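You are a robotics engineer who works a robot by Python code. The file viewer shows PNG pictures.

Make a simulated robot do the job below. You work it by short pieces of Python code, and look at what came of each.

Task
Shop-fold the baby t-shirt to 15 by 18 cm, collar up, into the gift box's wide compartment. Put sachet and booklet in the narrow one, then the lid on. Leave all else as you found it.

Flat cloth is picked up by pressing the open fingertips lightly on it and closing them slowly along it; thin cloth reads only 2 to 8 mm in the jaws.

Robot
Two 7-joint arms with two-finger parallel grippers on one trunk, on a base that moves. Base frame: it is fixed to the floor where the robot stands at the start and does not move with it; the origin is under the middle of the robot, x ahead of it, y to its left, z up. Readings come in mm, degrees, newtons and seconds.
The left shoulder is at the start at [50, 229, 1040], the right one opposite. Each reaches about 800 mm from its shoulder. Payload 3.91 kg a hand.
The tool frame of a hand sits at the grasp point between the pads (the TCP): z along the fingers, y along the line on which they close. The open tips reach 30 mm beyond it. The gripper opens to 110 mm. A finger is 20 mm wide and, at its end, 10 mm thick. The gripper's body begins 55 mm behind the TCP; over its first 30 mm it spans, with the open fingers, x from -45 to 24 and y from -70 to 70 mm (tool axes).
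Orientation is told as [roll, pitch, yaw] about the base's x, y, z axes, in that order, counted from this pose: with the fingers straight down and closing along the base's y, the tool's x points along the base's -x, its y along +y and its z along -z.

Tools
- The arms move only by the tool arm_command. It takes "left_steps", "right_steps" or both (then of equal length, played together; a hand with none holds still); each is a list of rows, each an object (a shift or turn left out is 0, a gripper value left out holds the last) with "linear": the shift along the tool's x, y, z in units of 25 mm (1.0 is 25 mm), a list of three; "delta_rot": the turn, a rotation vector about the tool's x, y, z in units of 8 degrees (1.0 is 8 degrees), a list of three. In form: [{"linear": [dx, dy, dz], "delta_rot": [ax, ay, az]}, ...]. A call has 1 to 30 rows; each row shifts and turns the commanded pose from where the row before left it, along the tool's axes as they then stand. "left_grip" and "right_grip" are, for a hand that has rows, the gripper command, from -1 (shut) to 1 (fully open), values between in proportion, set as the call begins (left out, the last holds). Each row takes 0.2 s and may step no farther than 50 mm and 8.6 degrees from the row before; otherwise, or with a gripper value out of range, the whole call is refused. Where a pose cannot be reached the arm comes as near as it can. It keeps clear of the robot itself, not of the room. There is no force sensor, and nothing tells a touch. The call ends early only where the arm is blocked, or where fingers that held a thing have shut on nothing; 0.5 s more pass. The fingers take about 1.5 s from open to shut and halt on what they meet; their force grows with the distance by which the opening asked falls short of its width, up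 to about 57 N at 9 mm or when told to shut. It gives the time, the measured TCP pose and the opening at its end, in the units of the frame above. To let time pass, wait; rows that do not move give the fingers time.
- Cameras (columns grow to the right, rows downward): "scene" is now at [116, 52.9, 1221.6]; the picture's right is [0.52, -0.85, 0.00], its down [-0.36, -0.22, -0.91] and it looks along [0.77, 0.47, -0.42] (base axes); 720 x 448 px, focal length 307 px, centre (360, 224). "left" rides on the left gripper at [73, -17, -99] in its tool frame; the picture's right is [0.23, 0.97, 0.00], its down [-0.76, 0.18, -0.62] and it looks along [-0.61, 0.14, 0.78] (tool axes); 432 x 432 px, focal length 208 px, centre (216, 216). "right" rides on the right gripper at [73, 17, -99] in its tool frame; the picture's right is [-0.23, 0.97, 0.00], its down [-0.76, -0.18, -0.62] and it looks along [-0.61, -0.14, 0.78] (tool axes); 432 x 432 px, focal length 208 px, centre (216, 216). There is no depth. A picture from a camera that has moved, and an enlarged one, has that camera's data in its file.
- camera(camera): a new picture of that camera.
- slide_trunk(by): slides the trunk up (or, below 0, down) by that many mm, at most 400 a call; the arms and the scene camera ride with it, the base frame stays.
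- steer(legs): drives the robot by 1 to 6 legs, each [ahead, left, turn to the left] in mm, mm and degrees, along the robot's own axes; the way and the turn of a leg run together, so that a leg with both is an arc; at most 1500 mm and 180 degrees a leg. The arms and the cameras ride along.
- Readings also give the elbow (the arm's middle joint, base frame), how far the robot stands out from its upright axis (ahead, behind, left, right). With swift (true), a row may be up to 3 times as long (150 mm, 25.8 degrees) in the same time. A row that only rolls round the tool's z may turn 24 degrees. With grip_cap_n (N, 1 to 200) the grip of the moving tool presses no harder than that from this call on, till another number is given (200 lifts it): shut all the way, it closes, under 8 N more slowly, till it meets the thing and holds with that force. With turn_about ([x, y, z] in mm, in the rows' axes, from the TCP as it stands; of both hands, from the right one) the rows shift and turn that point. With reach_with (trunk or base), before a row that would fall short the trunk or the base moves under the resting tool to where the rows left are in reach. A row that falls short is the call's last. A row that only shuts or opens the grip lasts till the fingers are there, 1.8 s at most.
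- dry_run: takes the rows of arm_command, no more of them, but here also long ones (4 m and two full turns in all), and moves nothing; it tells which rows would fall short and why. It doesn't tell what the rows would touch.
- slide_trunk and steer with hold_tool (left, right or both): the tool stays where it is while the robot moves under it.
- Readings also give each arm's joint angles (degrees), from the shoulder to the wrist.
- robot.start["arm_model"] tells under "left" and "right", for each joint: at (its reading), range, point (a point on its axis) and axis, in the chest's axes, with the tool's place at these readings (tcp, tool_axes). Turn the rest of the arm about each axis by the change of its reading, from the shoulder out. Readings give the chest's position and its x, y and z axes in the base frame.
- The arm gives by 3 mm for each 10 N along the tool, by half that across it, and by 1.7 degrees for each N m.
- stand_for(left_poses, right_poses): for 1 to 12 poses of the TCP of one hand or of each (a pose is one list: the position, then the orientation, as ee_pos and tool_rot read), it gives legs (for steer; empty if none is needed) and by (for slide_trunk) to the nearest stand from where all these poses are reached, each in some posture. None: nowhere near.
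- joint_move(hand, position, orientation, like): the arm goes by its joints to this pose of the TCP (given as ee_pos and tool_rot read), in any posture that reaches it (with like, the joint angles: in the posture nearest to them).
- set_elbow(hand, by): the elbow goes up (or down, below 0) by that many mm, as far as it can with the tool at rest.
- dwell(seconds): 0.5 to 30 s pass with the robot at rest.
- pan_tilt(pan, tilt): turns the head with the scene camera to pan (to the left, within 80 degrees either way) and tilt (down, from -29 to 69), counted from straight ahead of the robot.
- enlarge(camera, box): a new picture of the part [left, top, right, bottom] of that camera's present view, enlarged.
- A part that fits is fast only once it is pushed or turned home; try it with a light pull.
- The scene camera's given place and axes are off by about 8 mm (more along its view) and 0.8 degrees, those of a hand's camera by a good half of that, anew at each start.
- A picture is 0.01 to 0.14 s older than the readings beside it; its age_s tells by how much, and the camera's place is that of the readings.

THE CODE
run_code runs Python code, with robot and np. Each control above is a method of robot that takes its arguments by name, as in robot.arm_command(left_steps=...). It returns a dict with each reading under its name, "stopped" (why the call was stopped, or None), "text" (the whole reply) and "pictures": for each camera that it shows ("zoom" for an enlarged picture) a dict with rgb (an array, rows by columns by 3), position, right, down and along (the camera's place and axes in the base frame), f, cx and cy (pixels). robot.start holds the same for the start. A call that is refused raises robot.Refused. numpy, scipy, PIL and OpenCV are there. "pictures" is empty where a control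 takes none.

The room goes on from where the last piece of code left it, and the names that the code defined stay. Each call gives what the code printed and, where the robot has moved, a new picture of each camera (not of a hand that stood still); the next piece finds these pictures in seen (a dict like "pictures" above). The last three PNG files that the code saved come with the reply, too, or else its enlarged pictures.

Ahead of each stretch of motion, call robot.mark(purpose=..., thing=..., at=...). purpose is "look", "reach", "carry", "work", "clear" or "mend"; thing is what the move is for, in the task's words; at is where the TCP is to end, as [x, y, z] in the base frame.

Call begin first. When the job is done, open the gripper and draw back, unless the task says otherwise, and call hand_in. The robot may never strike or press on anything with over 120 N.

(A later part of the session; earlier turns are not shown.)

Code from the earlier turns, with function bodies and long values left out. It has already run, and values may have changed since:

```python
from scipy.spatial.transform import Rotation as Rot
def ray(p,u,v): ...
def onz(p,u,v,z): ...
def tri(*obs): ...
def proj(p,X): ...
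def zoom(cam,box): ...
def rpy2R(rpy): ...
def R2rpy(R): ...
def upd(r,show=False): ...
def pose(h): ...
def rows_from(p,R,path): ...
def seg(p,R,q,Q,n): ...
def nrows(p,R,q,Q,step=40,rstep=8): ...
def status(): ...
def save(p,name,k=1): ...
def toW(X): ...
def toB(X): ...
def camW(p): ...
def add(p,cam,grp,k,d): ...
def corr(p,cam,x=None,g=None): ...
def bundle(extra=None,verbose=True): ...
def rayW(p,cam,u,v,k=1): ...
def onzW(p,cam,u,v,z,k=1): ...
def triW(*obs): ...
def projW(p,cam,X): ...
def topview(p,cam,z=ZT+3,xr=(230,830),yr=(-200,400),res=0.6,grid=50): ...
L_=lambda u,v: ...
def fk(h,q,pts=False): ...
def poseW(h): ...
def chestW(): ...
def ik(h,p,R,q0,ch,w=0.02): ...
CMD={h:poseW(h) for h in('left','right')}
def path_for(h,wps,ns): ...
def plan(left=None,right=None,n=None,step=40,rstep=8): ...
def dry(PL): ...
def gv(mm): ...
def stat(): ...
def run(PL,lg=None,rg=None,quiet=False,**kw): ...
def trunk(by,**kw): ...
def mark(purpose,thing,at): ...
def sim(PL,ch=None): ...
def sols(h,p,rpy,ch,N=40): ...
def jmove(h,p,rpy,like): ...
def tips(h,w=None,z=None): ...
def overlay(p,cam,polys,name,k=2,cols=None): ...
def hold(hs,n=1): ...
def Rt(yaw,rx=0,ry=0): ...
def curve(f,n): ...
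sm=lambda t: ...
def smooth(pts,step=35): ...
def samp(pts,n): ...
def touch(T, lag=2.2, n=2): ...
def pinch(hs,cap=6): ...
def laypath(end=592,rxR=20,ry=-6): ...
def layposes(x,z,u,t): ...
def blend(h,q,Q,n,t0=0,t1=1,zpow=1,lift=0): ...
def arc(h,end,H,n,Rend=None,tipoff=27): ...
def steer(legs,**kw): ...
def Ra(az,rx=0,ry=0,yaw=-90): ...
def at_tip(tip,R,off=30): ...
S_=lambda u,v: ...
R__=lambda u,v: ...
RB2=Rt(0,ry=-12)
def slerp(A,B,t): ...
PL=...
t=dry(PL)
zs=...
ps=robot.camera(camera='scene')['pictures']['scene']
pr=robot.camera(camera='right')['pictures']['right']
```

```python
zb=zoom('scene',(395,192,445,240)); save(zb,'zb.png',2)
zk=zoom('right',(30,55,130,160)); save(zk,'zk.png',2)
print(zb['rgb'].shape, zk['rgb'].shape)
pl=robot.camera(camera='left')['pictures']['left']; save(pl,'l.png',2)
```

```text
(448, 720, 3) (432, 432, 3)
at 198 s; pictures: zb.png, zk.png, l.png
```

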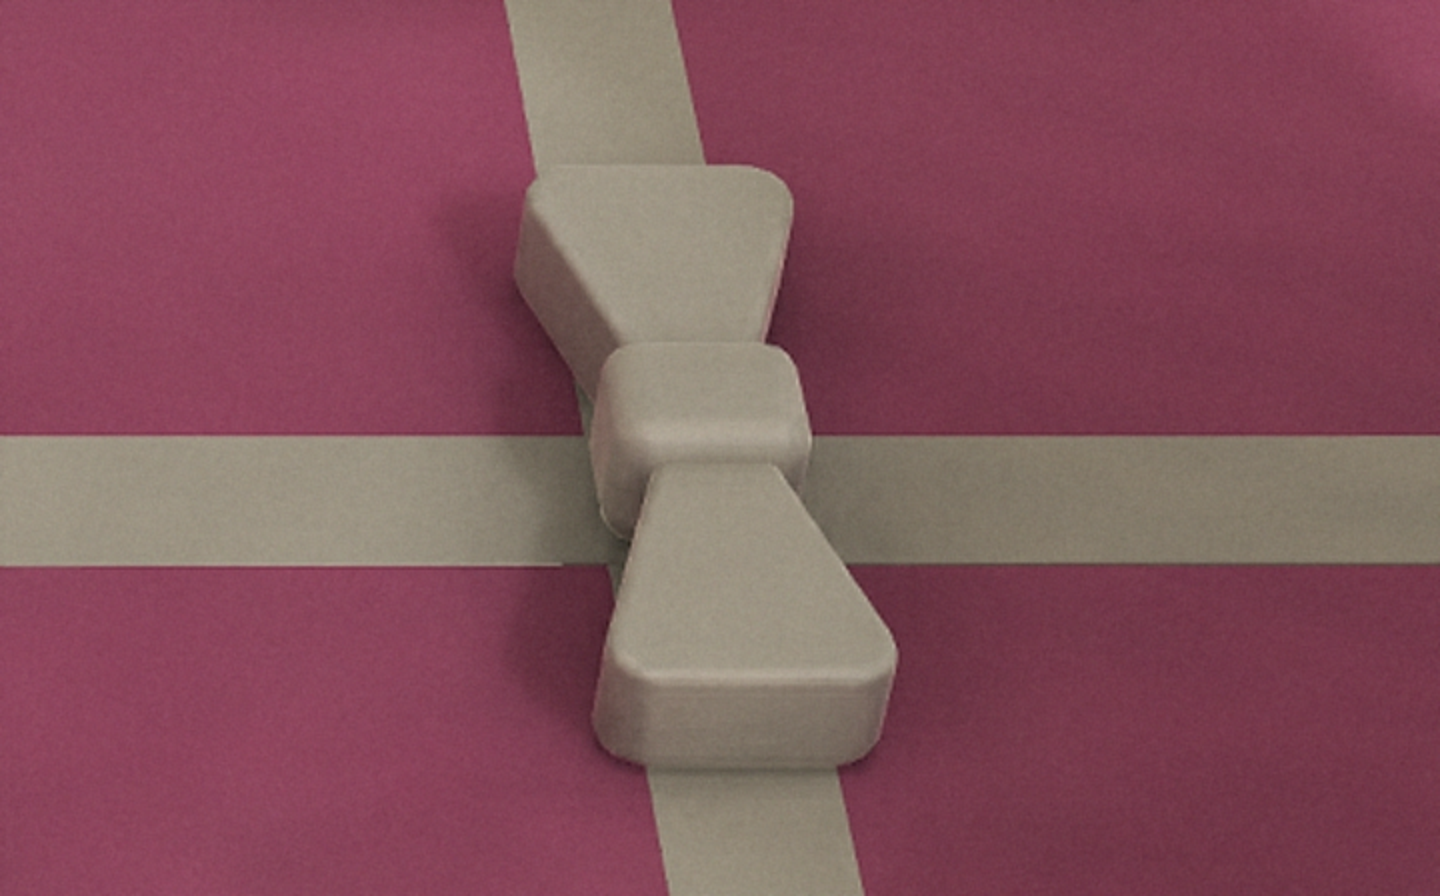

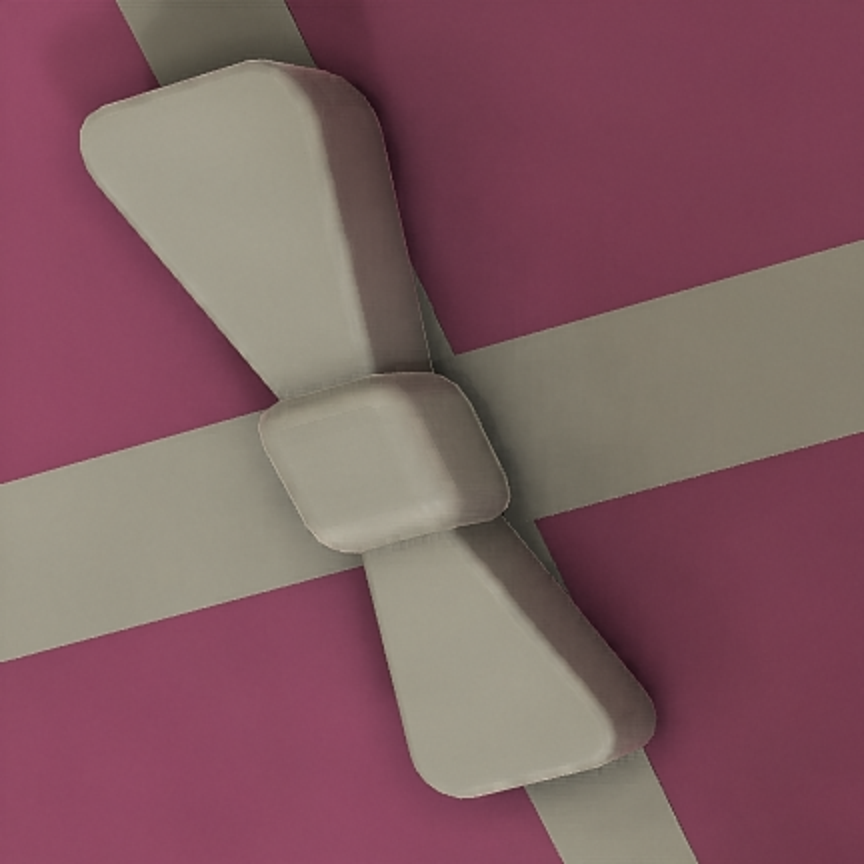

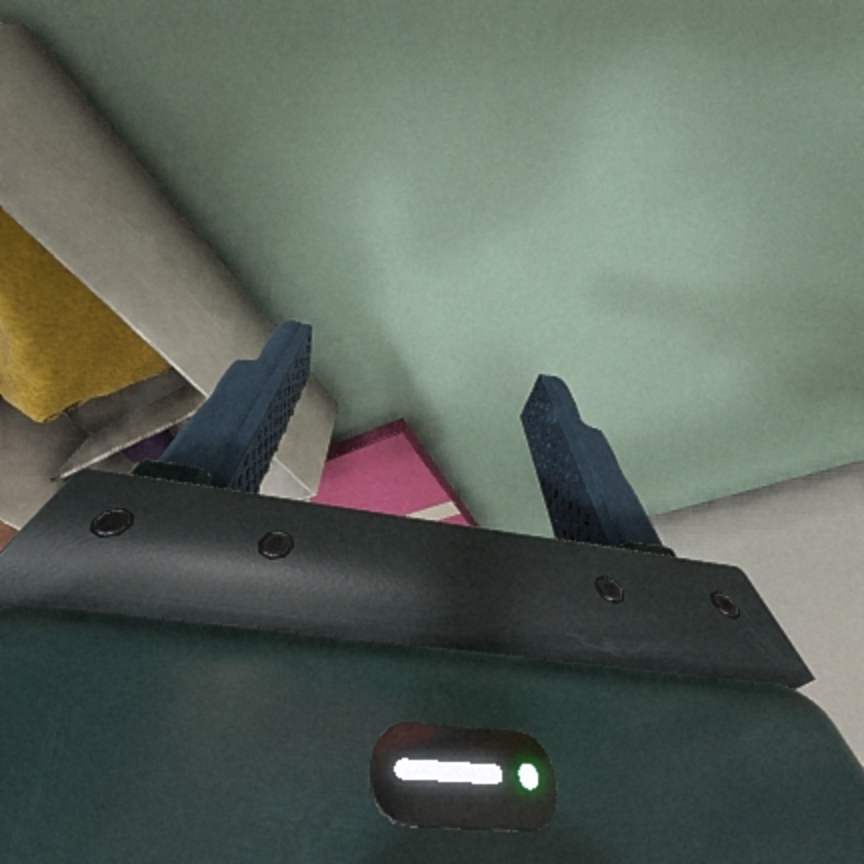

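```python
print('knot top',triW((zb,'scene',702,385,2),(zk,'right',345,470,2)))
print('far wing end top',triW((zb,'scene',652,172,2),(zk,'right',180,100,2)))
print('near wing end top',triW((zb,'scene',752,668,2),(zk,'right',520,775,2)))
# ribbon crossing from edges
def line(p,cam,a,b,z,k): return onzW(p,cam,*a,z,k),onzW(p,cam,*b,z,k)
for z in (817.4,):
    print('scene y-ribbon',line(zb,'scene',(0,435),(1439,435),z,2),line(zb,'scene',(0,566),(1439,563),z,2))
    print('scene x-ribbon',line(zb,'scene',(505,0),(668,895),z,2),line(zb,'scene',(671,0),(864,895),z,2))
    print('right y-ribbon',line(zk,'right',(0,483),(863,240),z,2),line(zk,'right',(0,661),(863,433),z,2))
    print('right x-ribbon',line(zk,'right',(116,0),(563,863),z,2),line(zk,'right',(285,0),(696,863),z,2))
def rect(cx,cy,lx,ly,z,a=0):
    c,s=np.cos(np.radians(a)),np.sin(np.radians(a))
    return [[cx+c*x-s*y,cy+s*x+c*y,z] for x,y in((-lx/2,-ly/2),(lx/2,-ly/2),(lx/2,ly/2),(-lx/2,ly/2))]
z1=zoom('scene',(350,180,500,275)); overlay(z1,'scene',[rect(676,-283.5,224,269,817.4),rect(676,-283.5,224,269,799.3),rect(396.2,-296.3,258,214,897.4)],'o1.png')
z2=zoom('right',(0,0,230,230)); overlay(z2,'right',[rect(676,-283.5,224,269,817.4),rect(676,-283.5,224,269,799.3),rect(396.2,-296.3,258,214,897.4)],'o2.png',k=3)
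z3=zoom('scene',(340,235,620,445)); overlay(z3,'scene',[rect(396.2,-296.3,258,214,897.4),rect(396.2,-296.3,258,214,799.3)],'o3.png')
```

```text
knot top (array([ 678.1, -281.5,  835.7]), [0.9, 0.9])
far wing end top (array([ 721.8, -282.5,  831.4]), [0.7, 0.7])
near wing end top (array([ 634.5, -281.1,  832.1]), [1.0, 1.0])
scene y-ribbon (array([ 688.5, -199.7,  817.4]), array([ 686.9, -376.9,  817.4])) (array([ 665.7, -198.3,  817.4]), array([ 664.6, -371.5,  817.4]))
scene x-ribbon (array([ 772.2, -272.3,  817.4]), array([ 611.9, -270.9,  817.4])) (array([ 772. , -294.5,  817.4]), array([ 611.7, -293.2,  817.4]))
right y-ribbon (array([ 690.5, -215.6,  817.4]), array([ 689.3, -357.3,  817.4])) (array([ 668.4, -198. ,  817.4]), array([ 667. , -346.9,  817.4]))
right x-ribbon (array([ 737.2, -271.1,  817.4]), array([ 619.1, -269.9,  817.4])) (array([ 731.9, -293.4,  817.4]), array([ 614.2, -292. ,  817.4]))
at 198 s; pictures: o1.png, o2.png, o3.png
```

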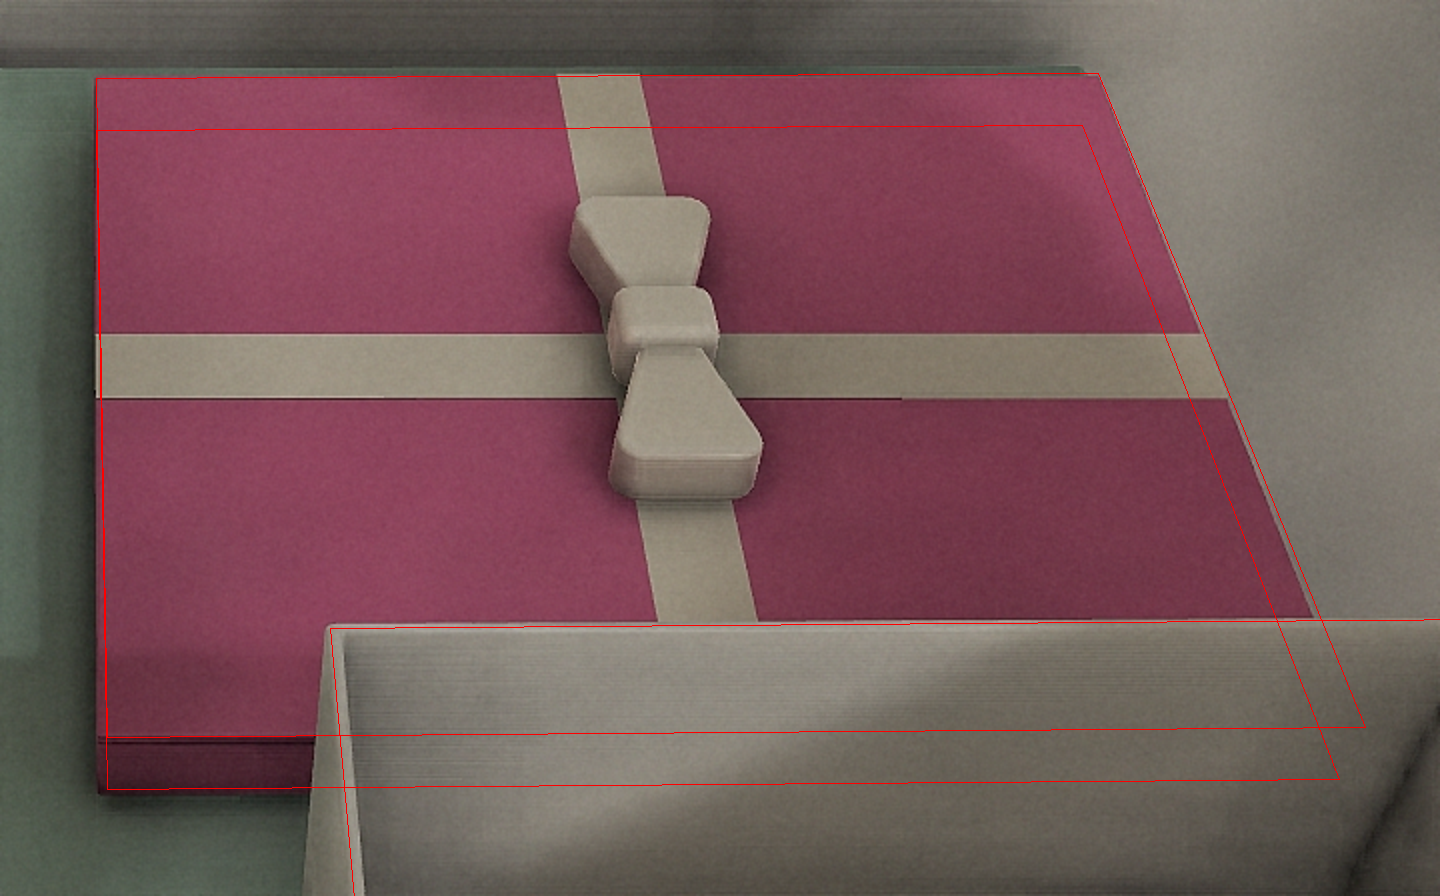

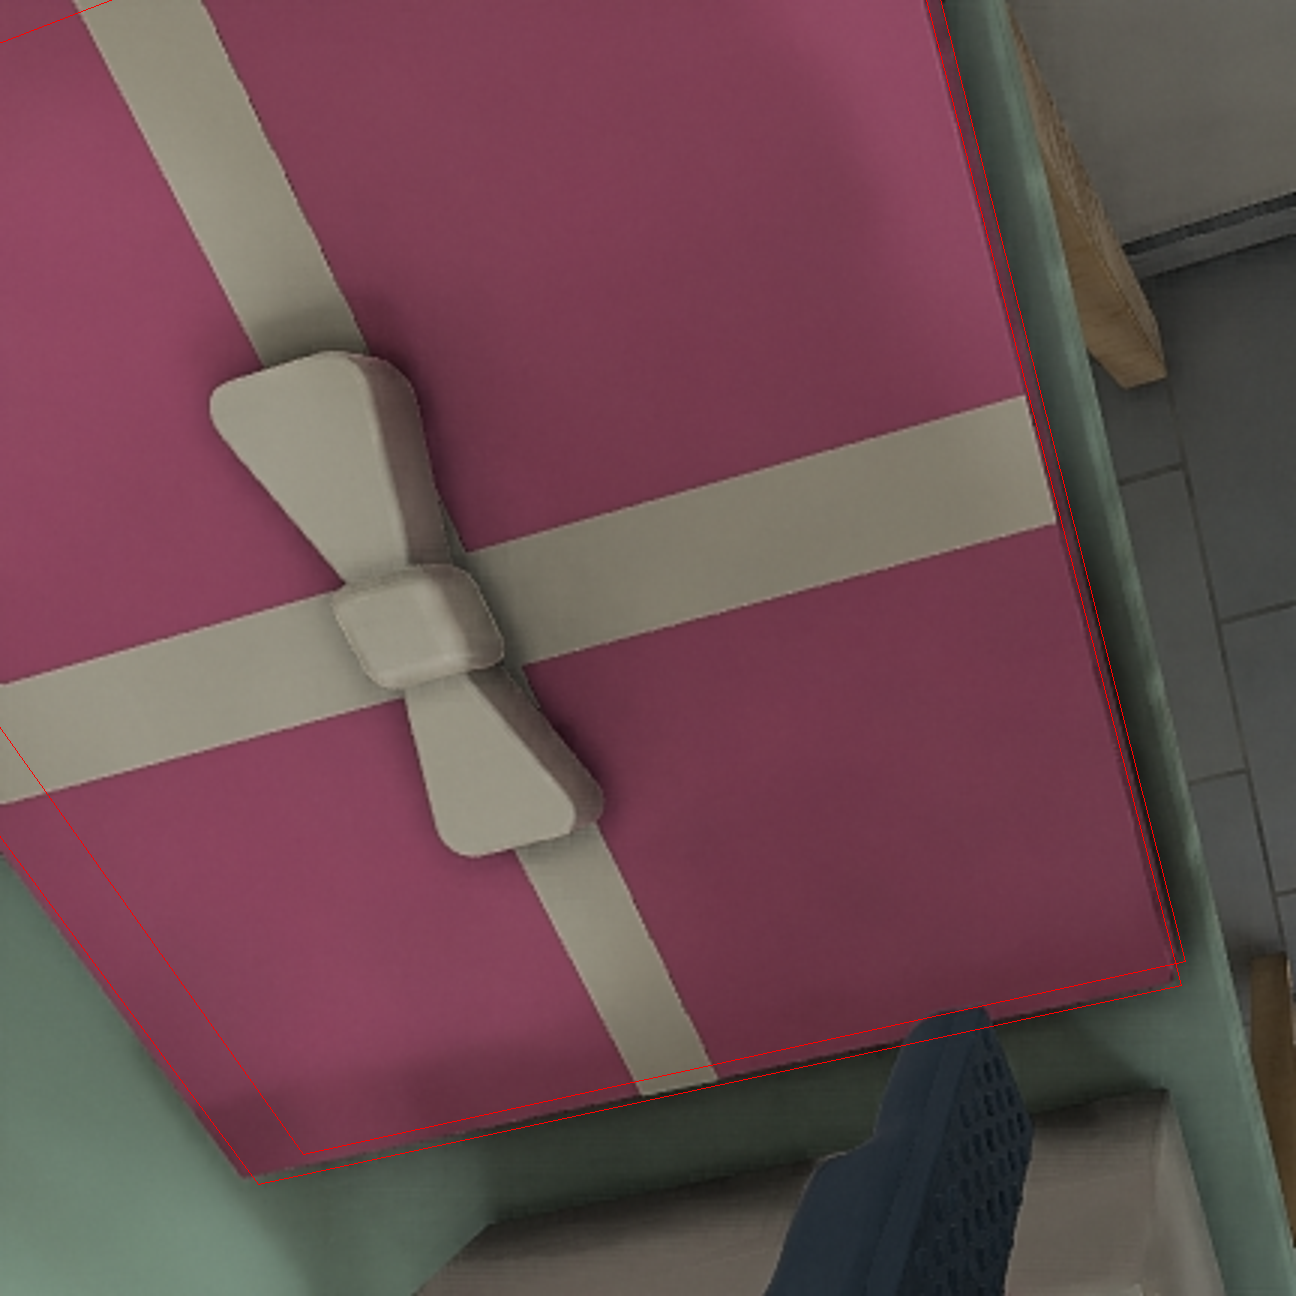

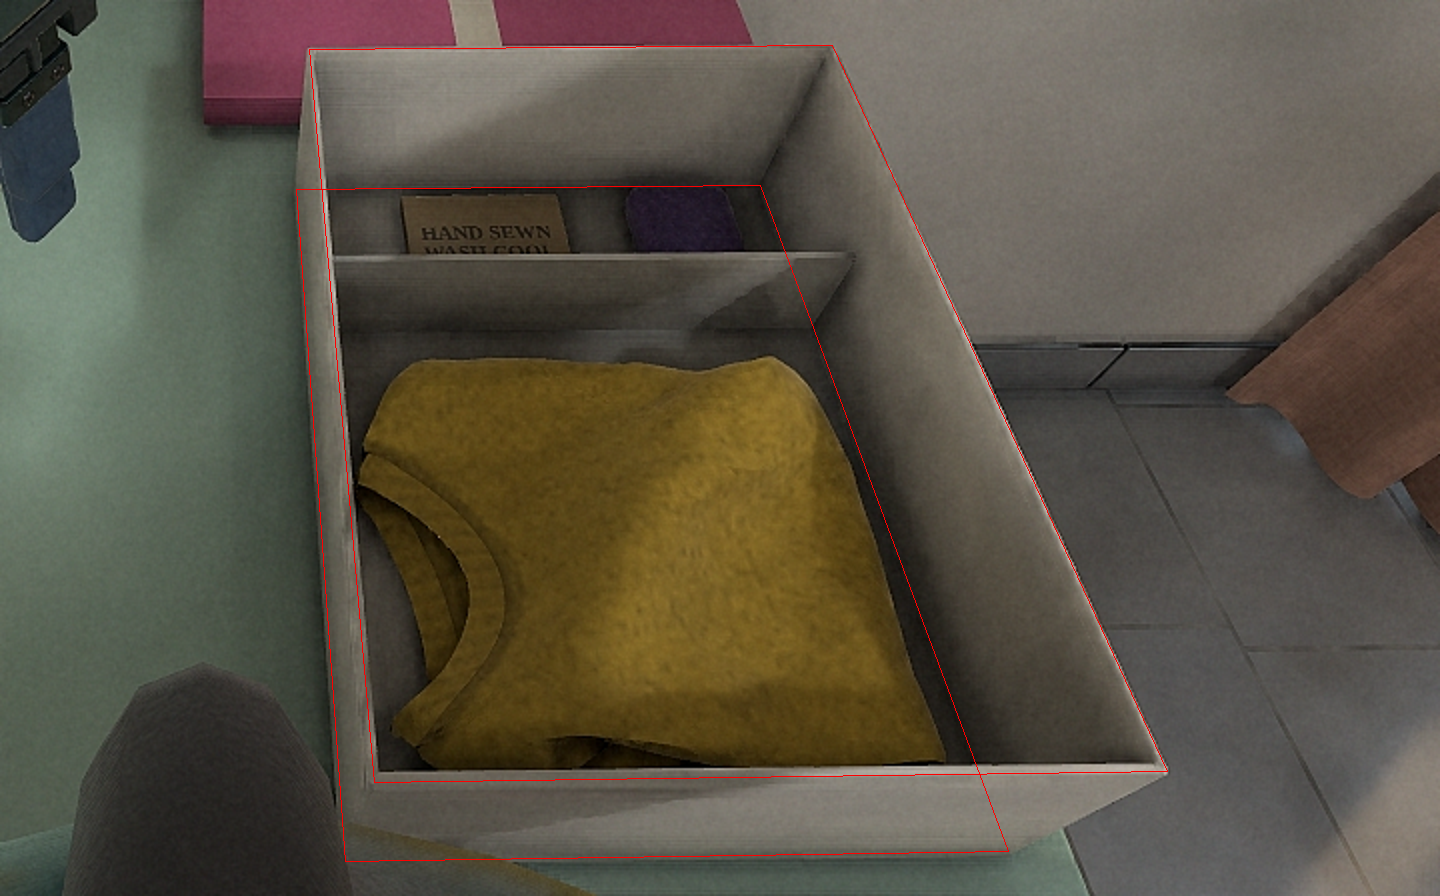

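```python
K=np.array([677.5,-282.0]); Rg=Rt(-180.5); Rp=Rt(-90)
P=plan(right=[((*K,890),Rg),((*K,849),Rg),((*K,985),Rg),((396.2,-296.3,985),Rp),((396.2,-296.3,928),Rp)],n=[5,2,4,13,2])
print(dry(P))
```

```text
every row is in reach
at 198 s; pictures: scene
```

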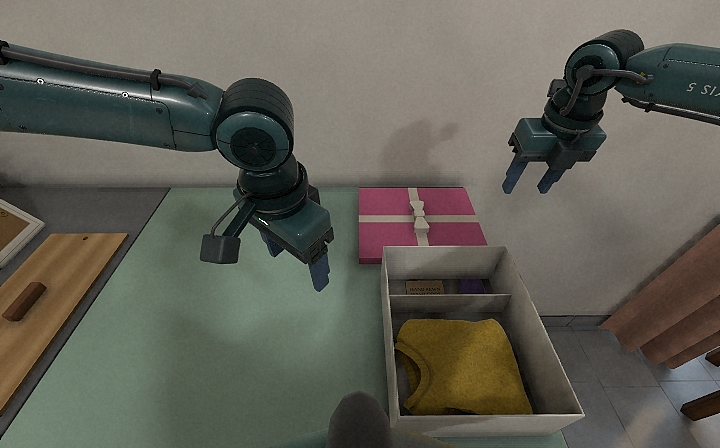

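```python
mark('reach','lid (by its bow)',(*K,849))
P={'right':blend('right',(*K,880),Rg,7,zpow=1.8)}
run(P,rg=50)
za=zoom('scene',(385,165,455,235)); overlay(za,'scene',tips('right')+tips('right',z=817.4),'a.png')
zc=zoom('right',(130,110,310,290)); overlay(zc,'right',tips('right')+tips('right',z=817.4)+[rect(*K,22,22,817.4)],'b.png')
```

```text
left pos [440.  -60.1 984.8] rpy [  2.5  -3.  -40. ] err [-0.  -0.1 -0.2] w 78.5 elb [ 364.3  225.2 1247.1] j [109.4, 30.3, -108.7, 116.1, 97.7, -74.7, 42.5]
right pos [ 677.7 -281.6  880.1] rpy [  0.    0.1 179.6] err [0.2 0.4 0.1] w 49.7 elb [ 409.9 -404.6 1132.1] j [85.6, 9.4, -104.1, 38.2, -81.0, 77.4, 28.9]
chest [  51.8 -144.6 1160.7] t 200.1
at 200 s; pictures: scene, right, a.png, b.png
```

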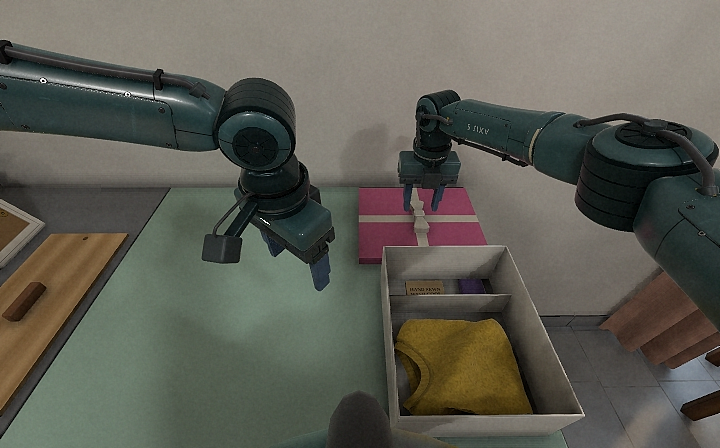

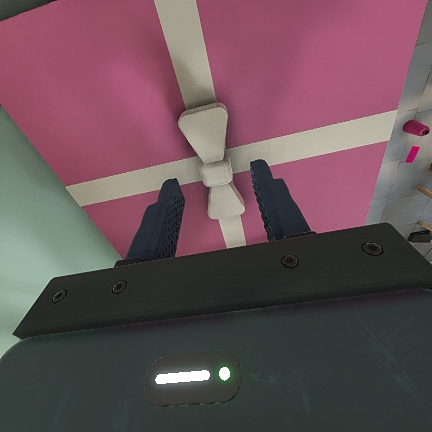

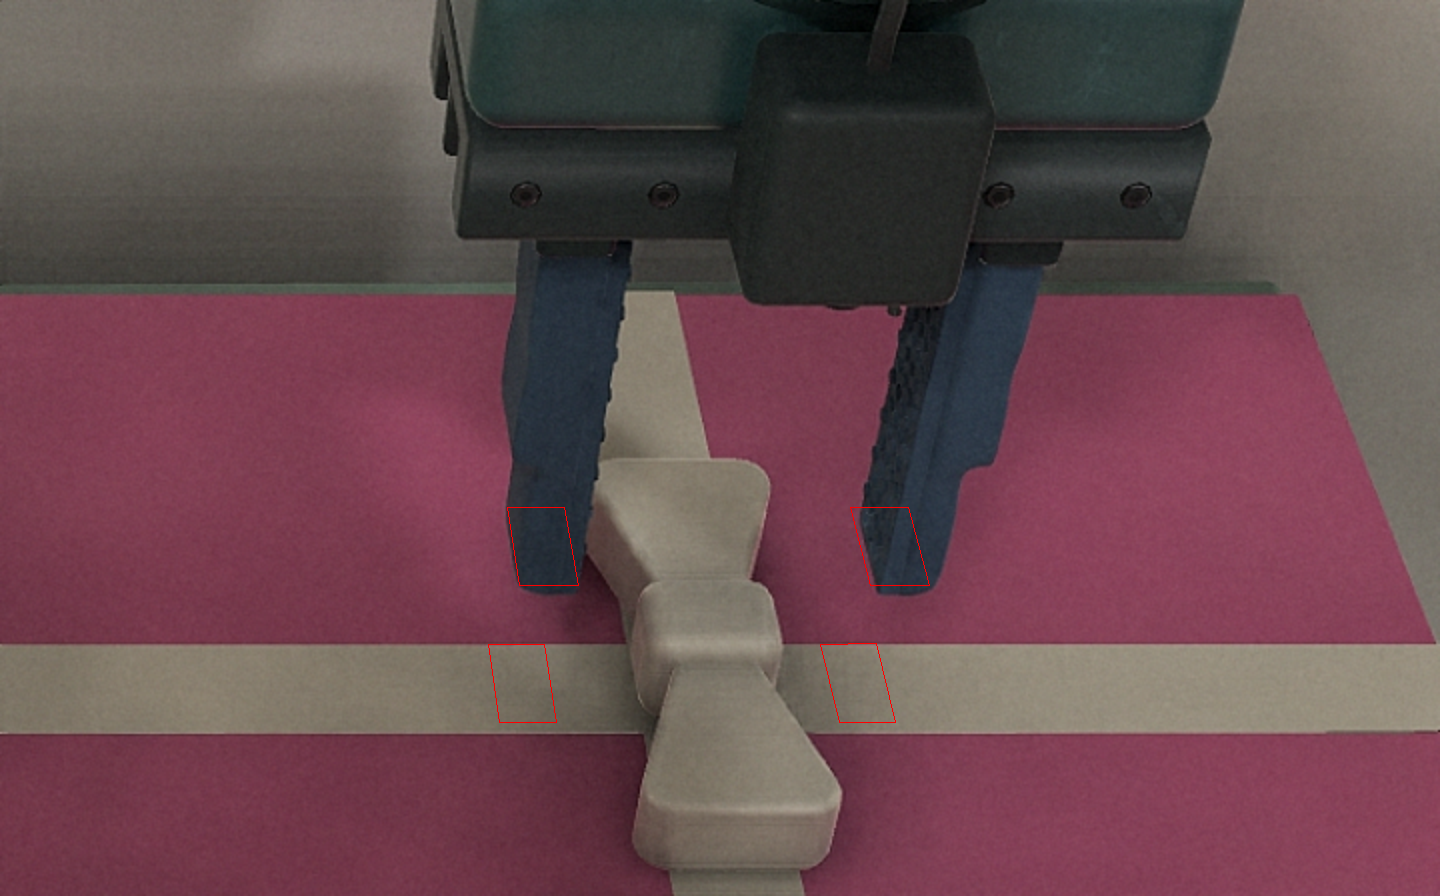

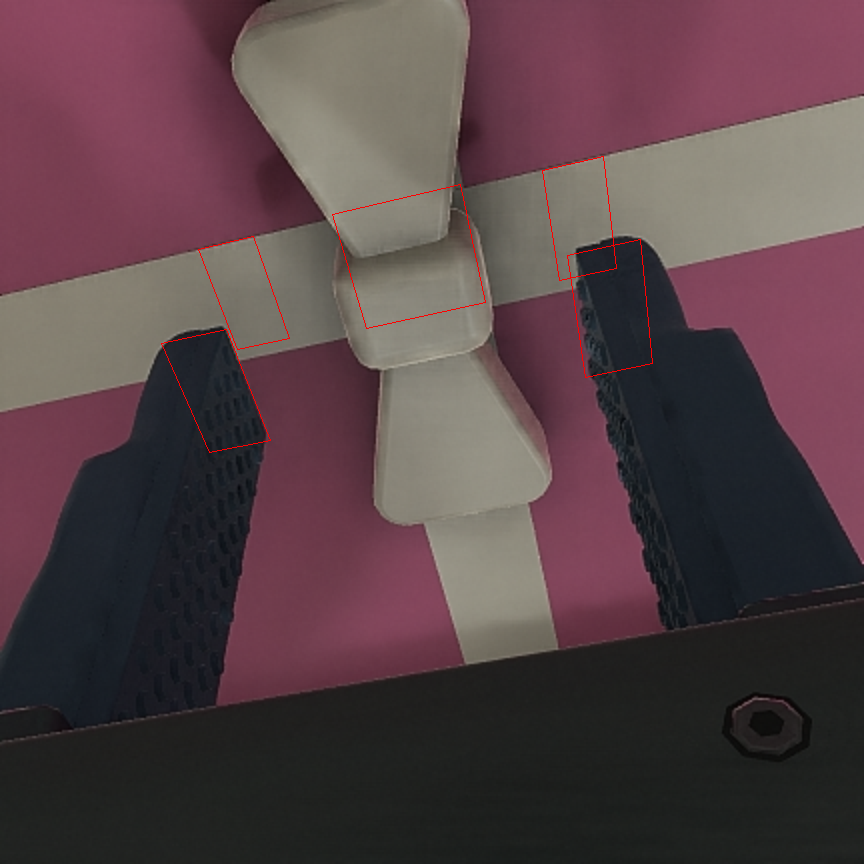

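```python
run(plan(right=[((677.3,-281.7,850.5),Rg)],n=[2]),quiet=True)
print(poseW('right')[0]-CMD['right'][0])
run(hold(['right'],1),rg=0,grip_cap_n=25)
za=zoom('scene',(385,175,455,245)); overlay(za,'scene',tips('right'),'a.png')
pg=robot.camera(camera='right')['pictures']['right']; save(pg,'b.png',2)
```

```text
[-0.6  0.4  0.4]
left pos [440.1 -60.  984.7] rpy [  2.4  -3.  -40. ] err [ 0.1 -0.  -0.3] w 78.5 elb [ 364.3  225.2 1247.1] j [109.4, 30.3, -108.7, 116.1, 97.7, -74.7, 42.5]
right pos [ 677.6 -281.5  850.4] rpy [  0.    0.2 179.6] err [ 0.3  0.2 -0.1] w 23.3 elb [ 408.6 -395.6 1114.9] j [82.5, 7.8, -104.4, 34.7, -81.6, 74.9, 27.3]
chest [  51.9 -144.5 1160.6] t 202.7
at 203 s; pictures: scene, right, a.png, b.png
```

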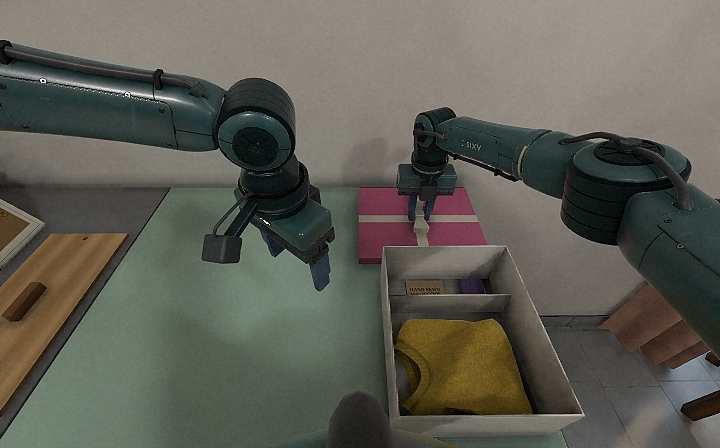

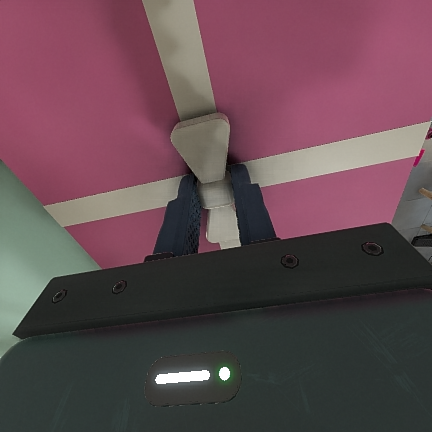

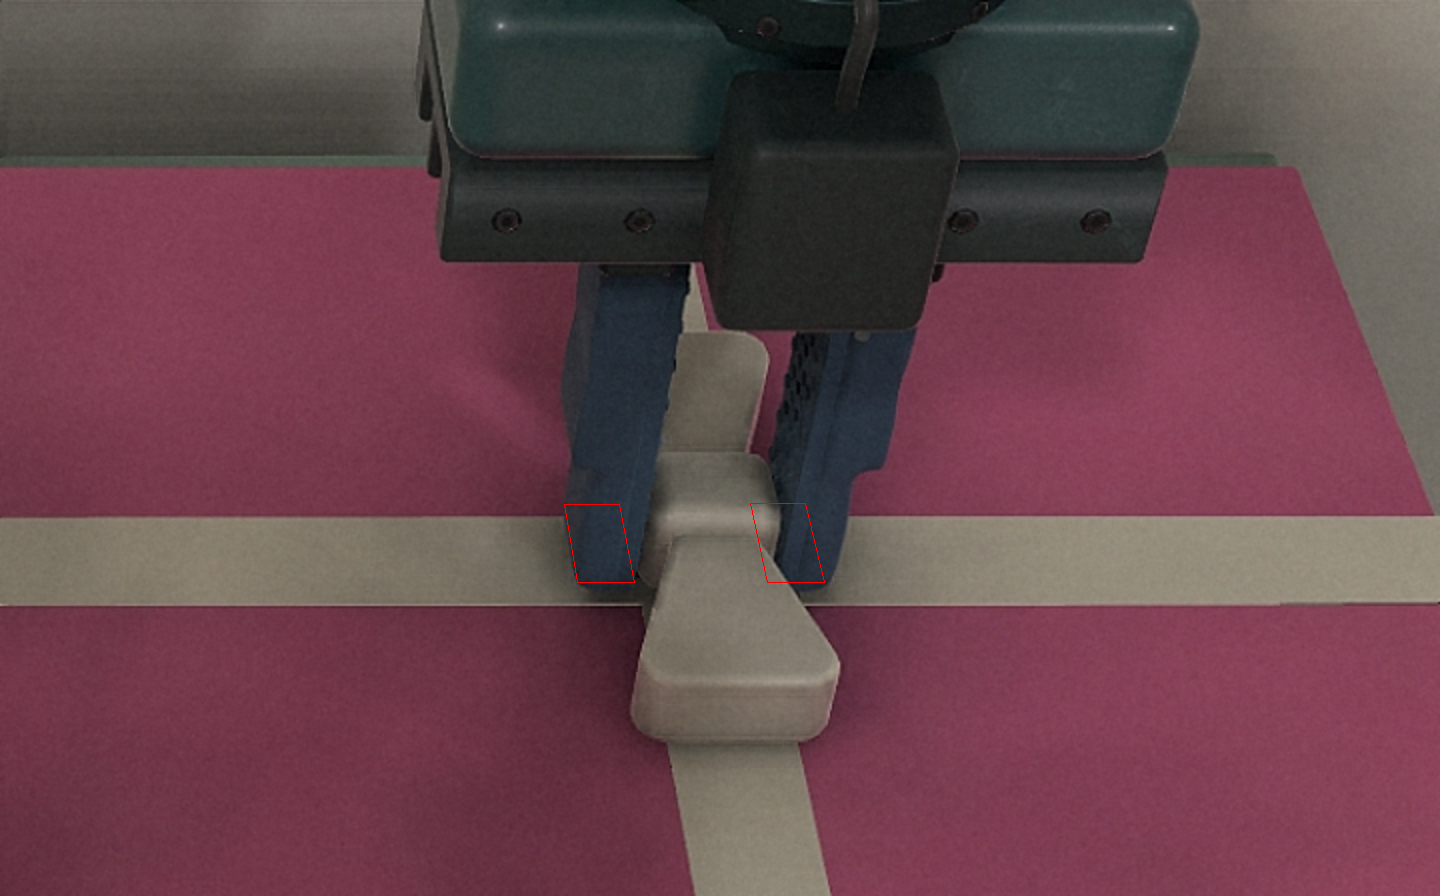

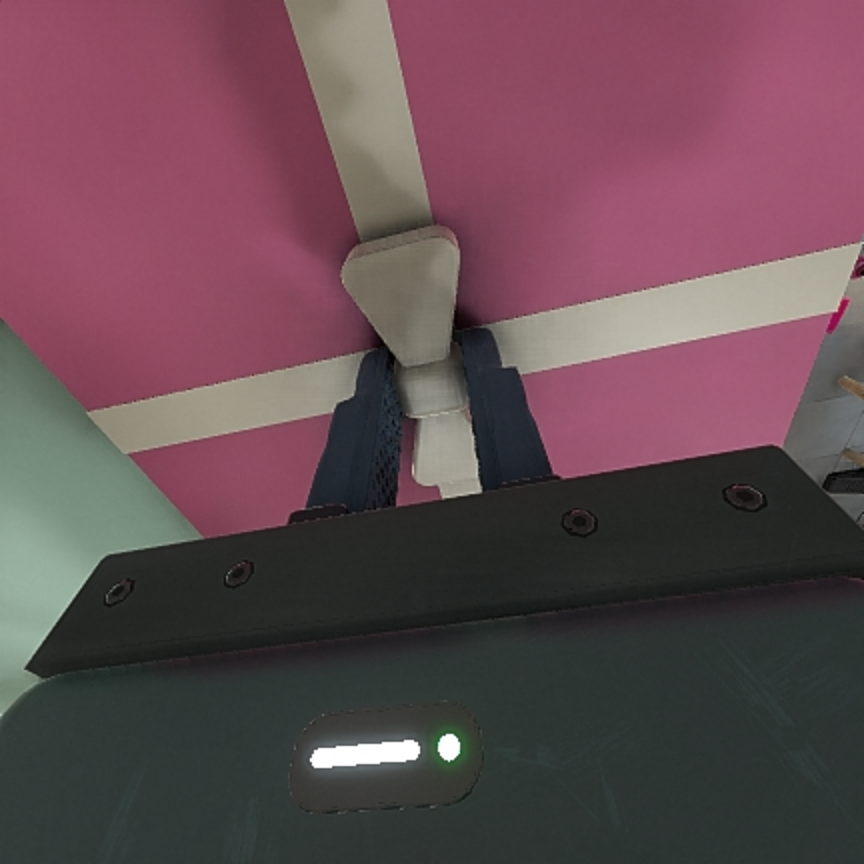

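```python
B=np.array([396.2,-296.3]); Rp=Rt(-90.05)
mark('carry','lid',(*B,932))
p0=CMD['right'][0].copy()
pts=[(p0+[0,0,15],Rg),(p0+[0,0,45],Rg),(p0+[0,0,80],Rg),(p0+[-3,0,110],Rg),(p0+[-14,-1,128],Rg)]
q0=pts[-1][0]; n=15
for i in range(1,n+1):
    t=i/n; u=1-(1-t)**1.35
    pos=q0+(np.array([*B,0])-q0)*u; pos[2]=q0[2]+6*np.sin(np.pi*min(1,t*1.2))-(q0[2]-958)*max(0,(t-.7)/.3)**1.3
    r=np.clip((t-.05)/.85,0,1)
    pts.append((pos,slerp(Rg,Rp,r)))
for p,R in pts: print(p.round(),R2rpy(R).round())
print(dry({'right':pts}))
run({'right':pts})
```

```text
[ 677. -282.  866.] [  0.   0. 180.]
[ 677. -282.  896.] [  0.   0. 180.]
[ 677. -282.  930.] [  0.   0. 180.]
[ 674. -282.  960.] [  0.   0. 180.]
[ 663. -283.  978.] [  0.   0. 180.]
[ 640. -284.  980.] [   0.    0. -179.]
[ 616. -285.  981.] [   0.    0. -172.]
[ 594. -286.  983.] [   0.    0. -165.]
[ 572. -287.  984.] [   0.    0. -157.]
[ 551. -288.  984.] [   0.    0. -150.]
[ 530. -289.  984.] [   0.    0. -143.]
[ 511. -290.  984.] [   0.    0. -136.]
[ 492. -291.  984.] [   0.    0. -129.]
[ 474. -292.  983.] [   0.    0. -122.]
[ 457. -293.  982.] [   0.    0. -115.]
[ 441. -294.  980.] [   0.    0. -108.]
[ 427. -295.  974.] [   0.    0. -101.]
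[ 414. -295.  969.] [  0.   0. -94.]
[ 403. -296.  964.] [  0.   0. -90.]
[ 396. -296.  958.] [  0.   0. -90.]
every row is in reach
left pos [440.  -60.1 984.6] rpy [  2.4  -3.  -40. ] err [-0.  -0.1 -0.4] w 78.5 elb [ 364.2  225.1 1245.8] j [109.4, 30.3, -108.6, 116.1, 97.8, -74.7, 42.5]
right pos [ 396.2 -296.8  958.1] rpy [  0.    0.1 -90. ] err [ 0.  -0.5  0.1] w 23.3 elb [ 326.1 -584.5 1200.1] j [101.4, 46.6, -105.0, 127.9, -87.9, 79.8, -9.7]
chest [  51.8 -144.7 1160.1] t 207.2
at 207 s; pictures: scene, right
```

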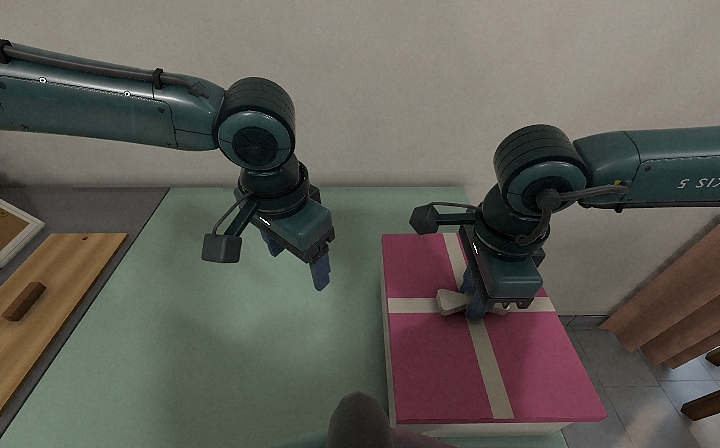

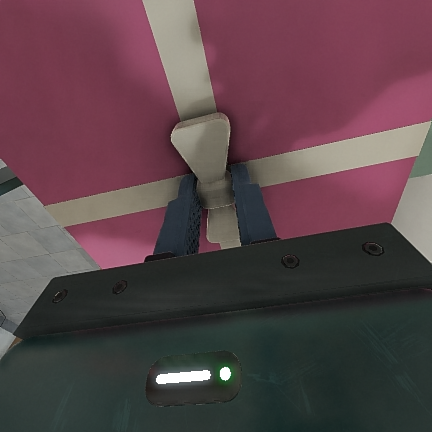

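```python
zt=958.1-33.1
L=[rect(*B,268,224,zt),rect(*B,268,224,zt-18),rect(*B,258,214,897.4),rect(*B,258,214,799.3)]
cols=['cyan','cyan','yellow','yellow']
z4=zoom('scene',(340,225,630,445)); overlay(z4,'scene',L,'a.png',cols=cols)
z5=zoom('left',(0,0,230,260)); overlay(z5,'left',L,'b.png',k=3,cols=cols)
save(z4,'c.png',2)
```

```text
at 207 s; pictures: a.png, b.png, c.png
```

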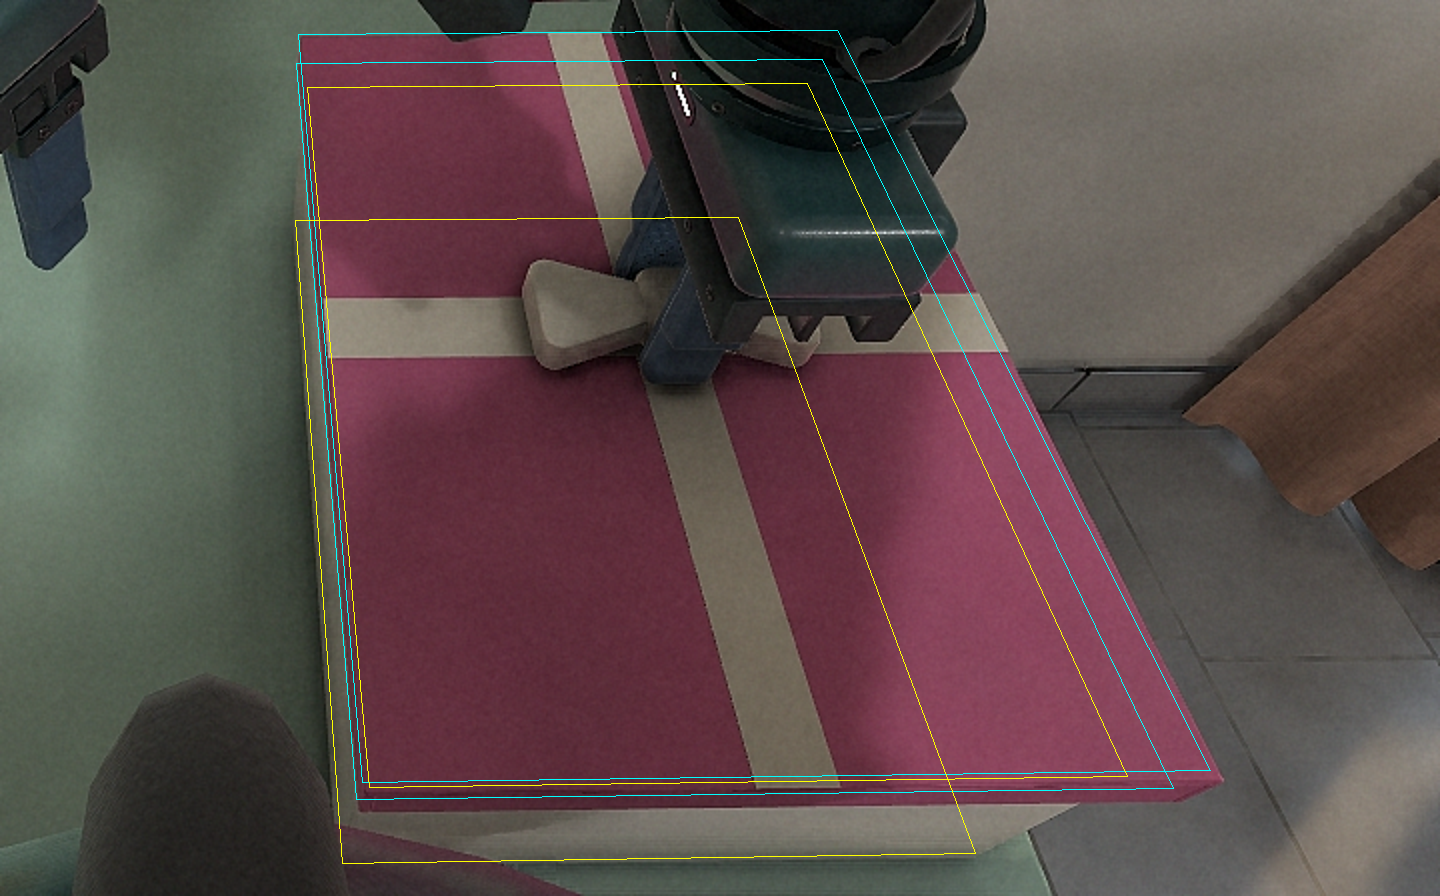

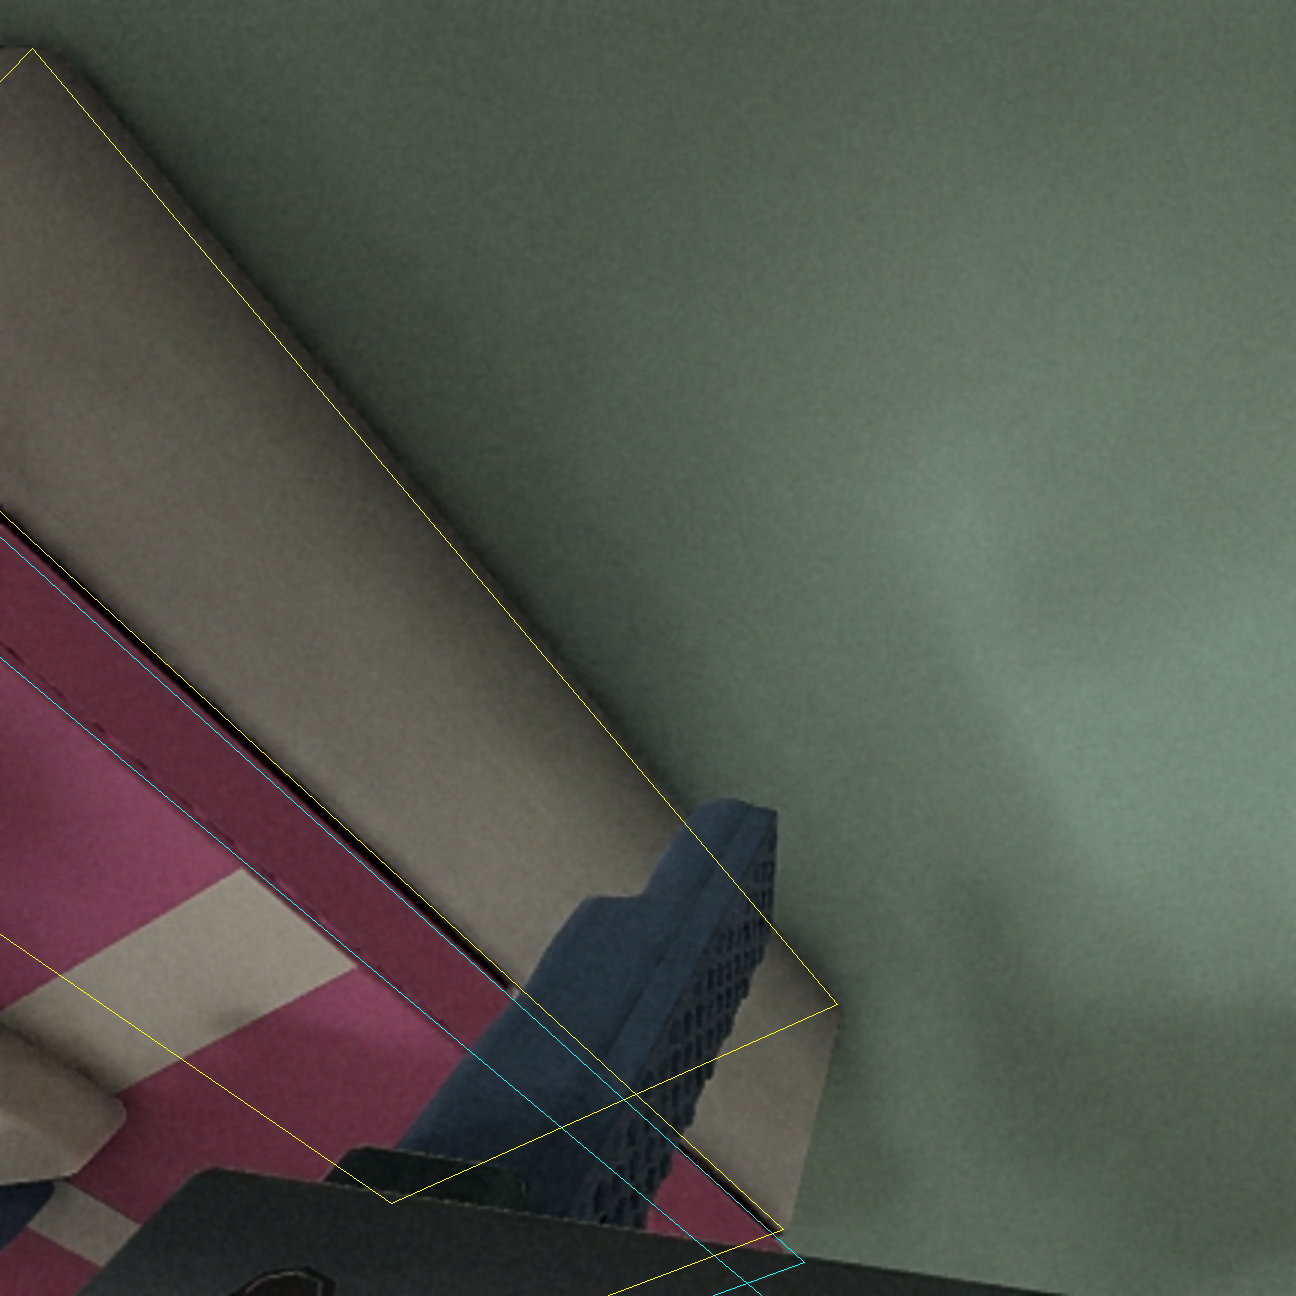

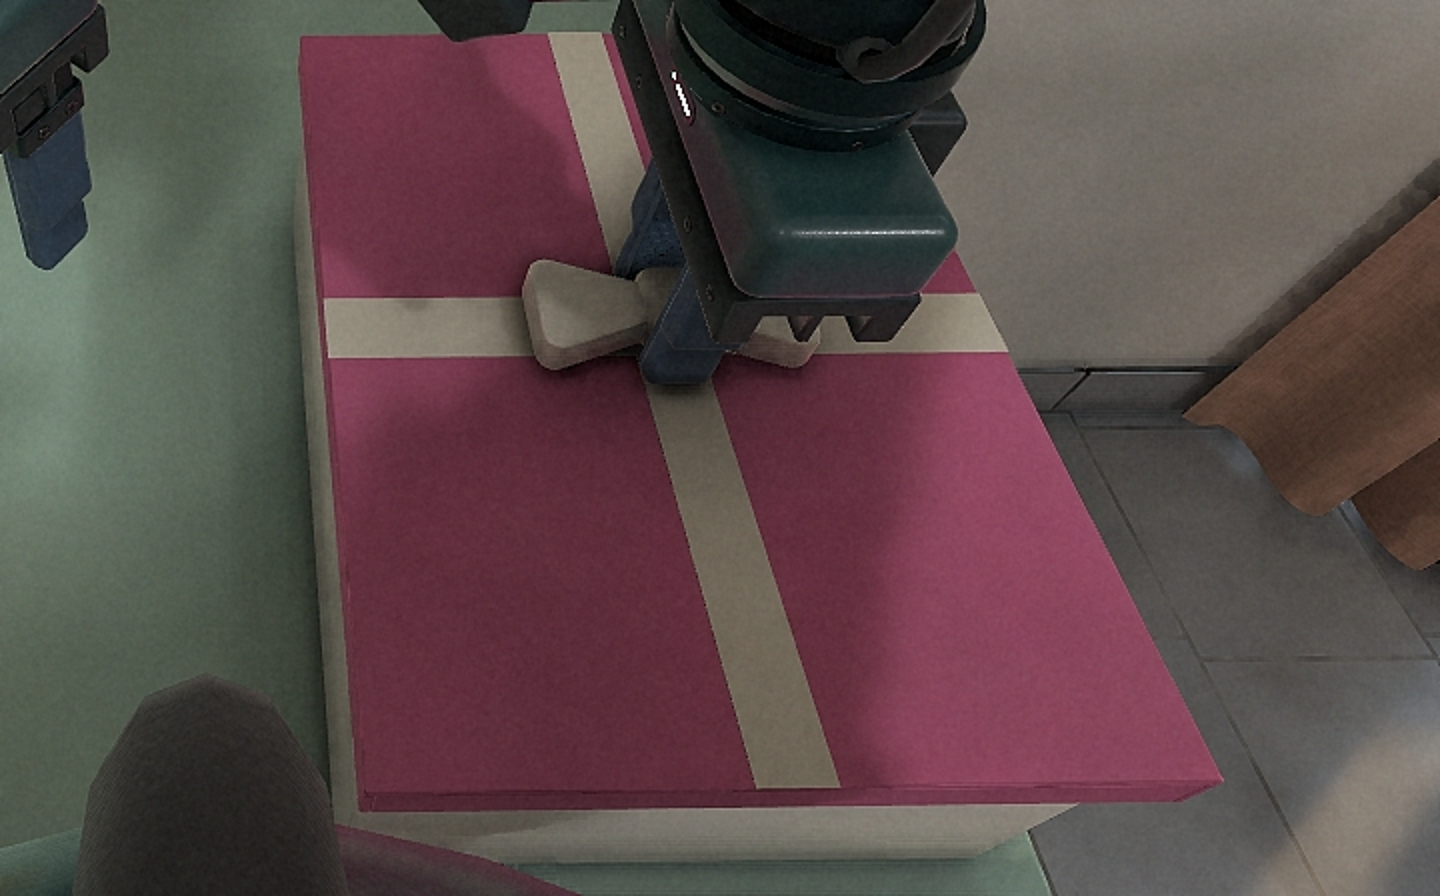

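```python
from scipy.optimize import least_squares
def uv2(p,cam,X,k): return (projW(p,cam,np.array(X,float))+.5)*k
obs=[((1,1,0),(302,37)),((-1,1,0),(364,793)),((-1,-1,0),(1223,780)),((-1,1,1),(359,811)),((-1,-1,1),(1179,801))]
rib=[((1,0,1),(549,33)),((1,0,-1),(603,33)),((-1,0,1),(756,788)),((-1,0,-1),(840,787)),((0,1,1),(324,298)),((0,1,-1),(328,358)),((0,-1,1),(978,293)),((0,-1,-1),(1008,351))]
def model(x):
    R=Rot.from_euler('xyz',x[3:6],degrees=True).as_matrix(); lx,ly,h,w=x[6:10]; P=[]
    for (a,b,c),_ in obs: P.append([a*lx/2,b*ly/2,-c*h])
    for (a,b,c),_ in rib: P.append([a*lx/2 if a else c*w/2, b*ly/2 if b else c*w/2,0.3])
    return np.array(P)@R.T+x[:3]
U=np.array([o[1] for o in obs+rib],float)
for zfix in (923.5,925,926.5):
    f=lambda x:np.r_[(uv2(z4,'scene',model(x),2)-U).ravel(),(x[2]-zfix)*10]
    s=least_squares(f,[*B,zt,0,0,0,268,224,18,22.3]); print(s.x.round(2),np.abs(s.fun).max().round(1))
# box rim
Ub=np.array([(308,48),(832,46),(1167,772),(372,781)],float)
def mb(x):
    R=Rot.from_euler('z',x[2],degrees=True).as_matrix()
    return np.array([[a*x[3]/2,b*x[4]/2,0] for a,b in((1,1),(1,-1),(-1,-1),(-1,1))])@R.T+[x[0],x[1],897.4]
s=least_squares(lambda x:(uv2(z3,'scene',mb(x),2)-Ub).ravel(),[*B,0,258,214]); print(s.x.round(2),s.fun.round(1))
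# left cam: lid left edge rays & box rim rays
for nm,(u,v),y in (('lid top',(0,641),-184.3),('lid top',(460,1045),-184.3),('lid bot',(0,523),-184.3),('lid bot',(505,993),-184.3),('rim',(0,511),-189.3),('rim',(512,987),-189.3)):
    o,d=rayW(z5,'left',u,v,3); print(nm,(o+d*(y-o[1])/d[1]).round(1), 'dz/dy',round(d[2]/d[1],2))
zz=zoom('scene',(375,395,435,445)); save(zz,'a.png',2)
zz2=zoom('scene',(560,395,620,445)); save(zz2,'b.png',2)
```

```text
[ 395.4 -298.7  923.5   -0.1   -0.3   -0.1  270.2  226.5   21.3   22.2] 1.9
[ 394.6 -298.1  925.    -0.1   -0.3   -0.1  269.2  225.6   21.2   22.2] 1.9
[ 393.7 -297.5  926.5   -0.1   -0.3   -0.1  268.1  224.7   21.1   22.1] 1.9
[ 396.5 -296.    -0.1  258.4  214.4] [ 0.4  0.5  0.8 -0.9 -0.5 -0.3 -0.3  0.6]
lid top [ 344.5 -184.3  922.7] dz/dy 0.99
lid top [ 427.7 -184.3  925.6] dz/dy 0.97
lid bot [ 332.1 -184.3  904.9] dz/dy 1.1
lid bot [ 429.6 -184.3  907.1] dz/dy 1.09
rim [ 329.7 -189.3  897.4] dz/dy 1.11
rim [ 432.2 -189.3  898.9] dz/dy 1.1
at 207 s; pictures: a.png, b.png
```

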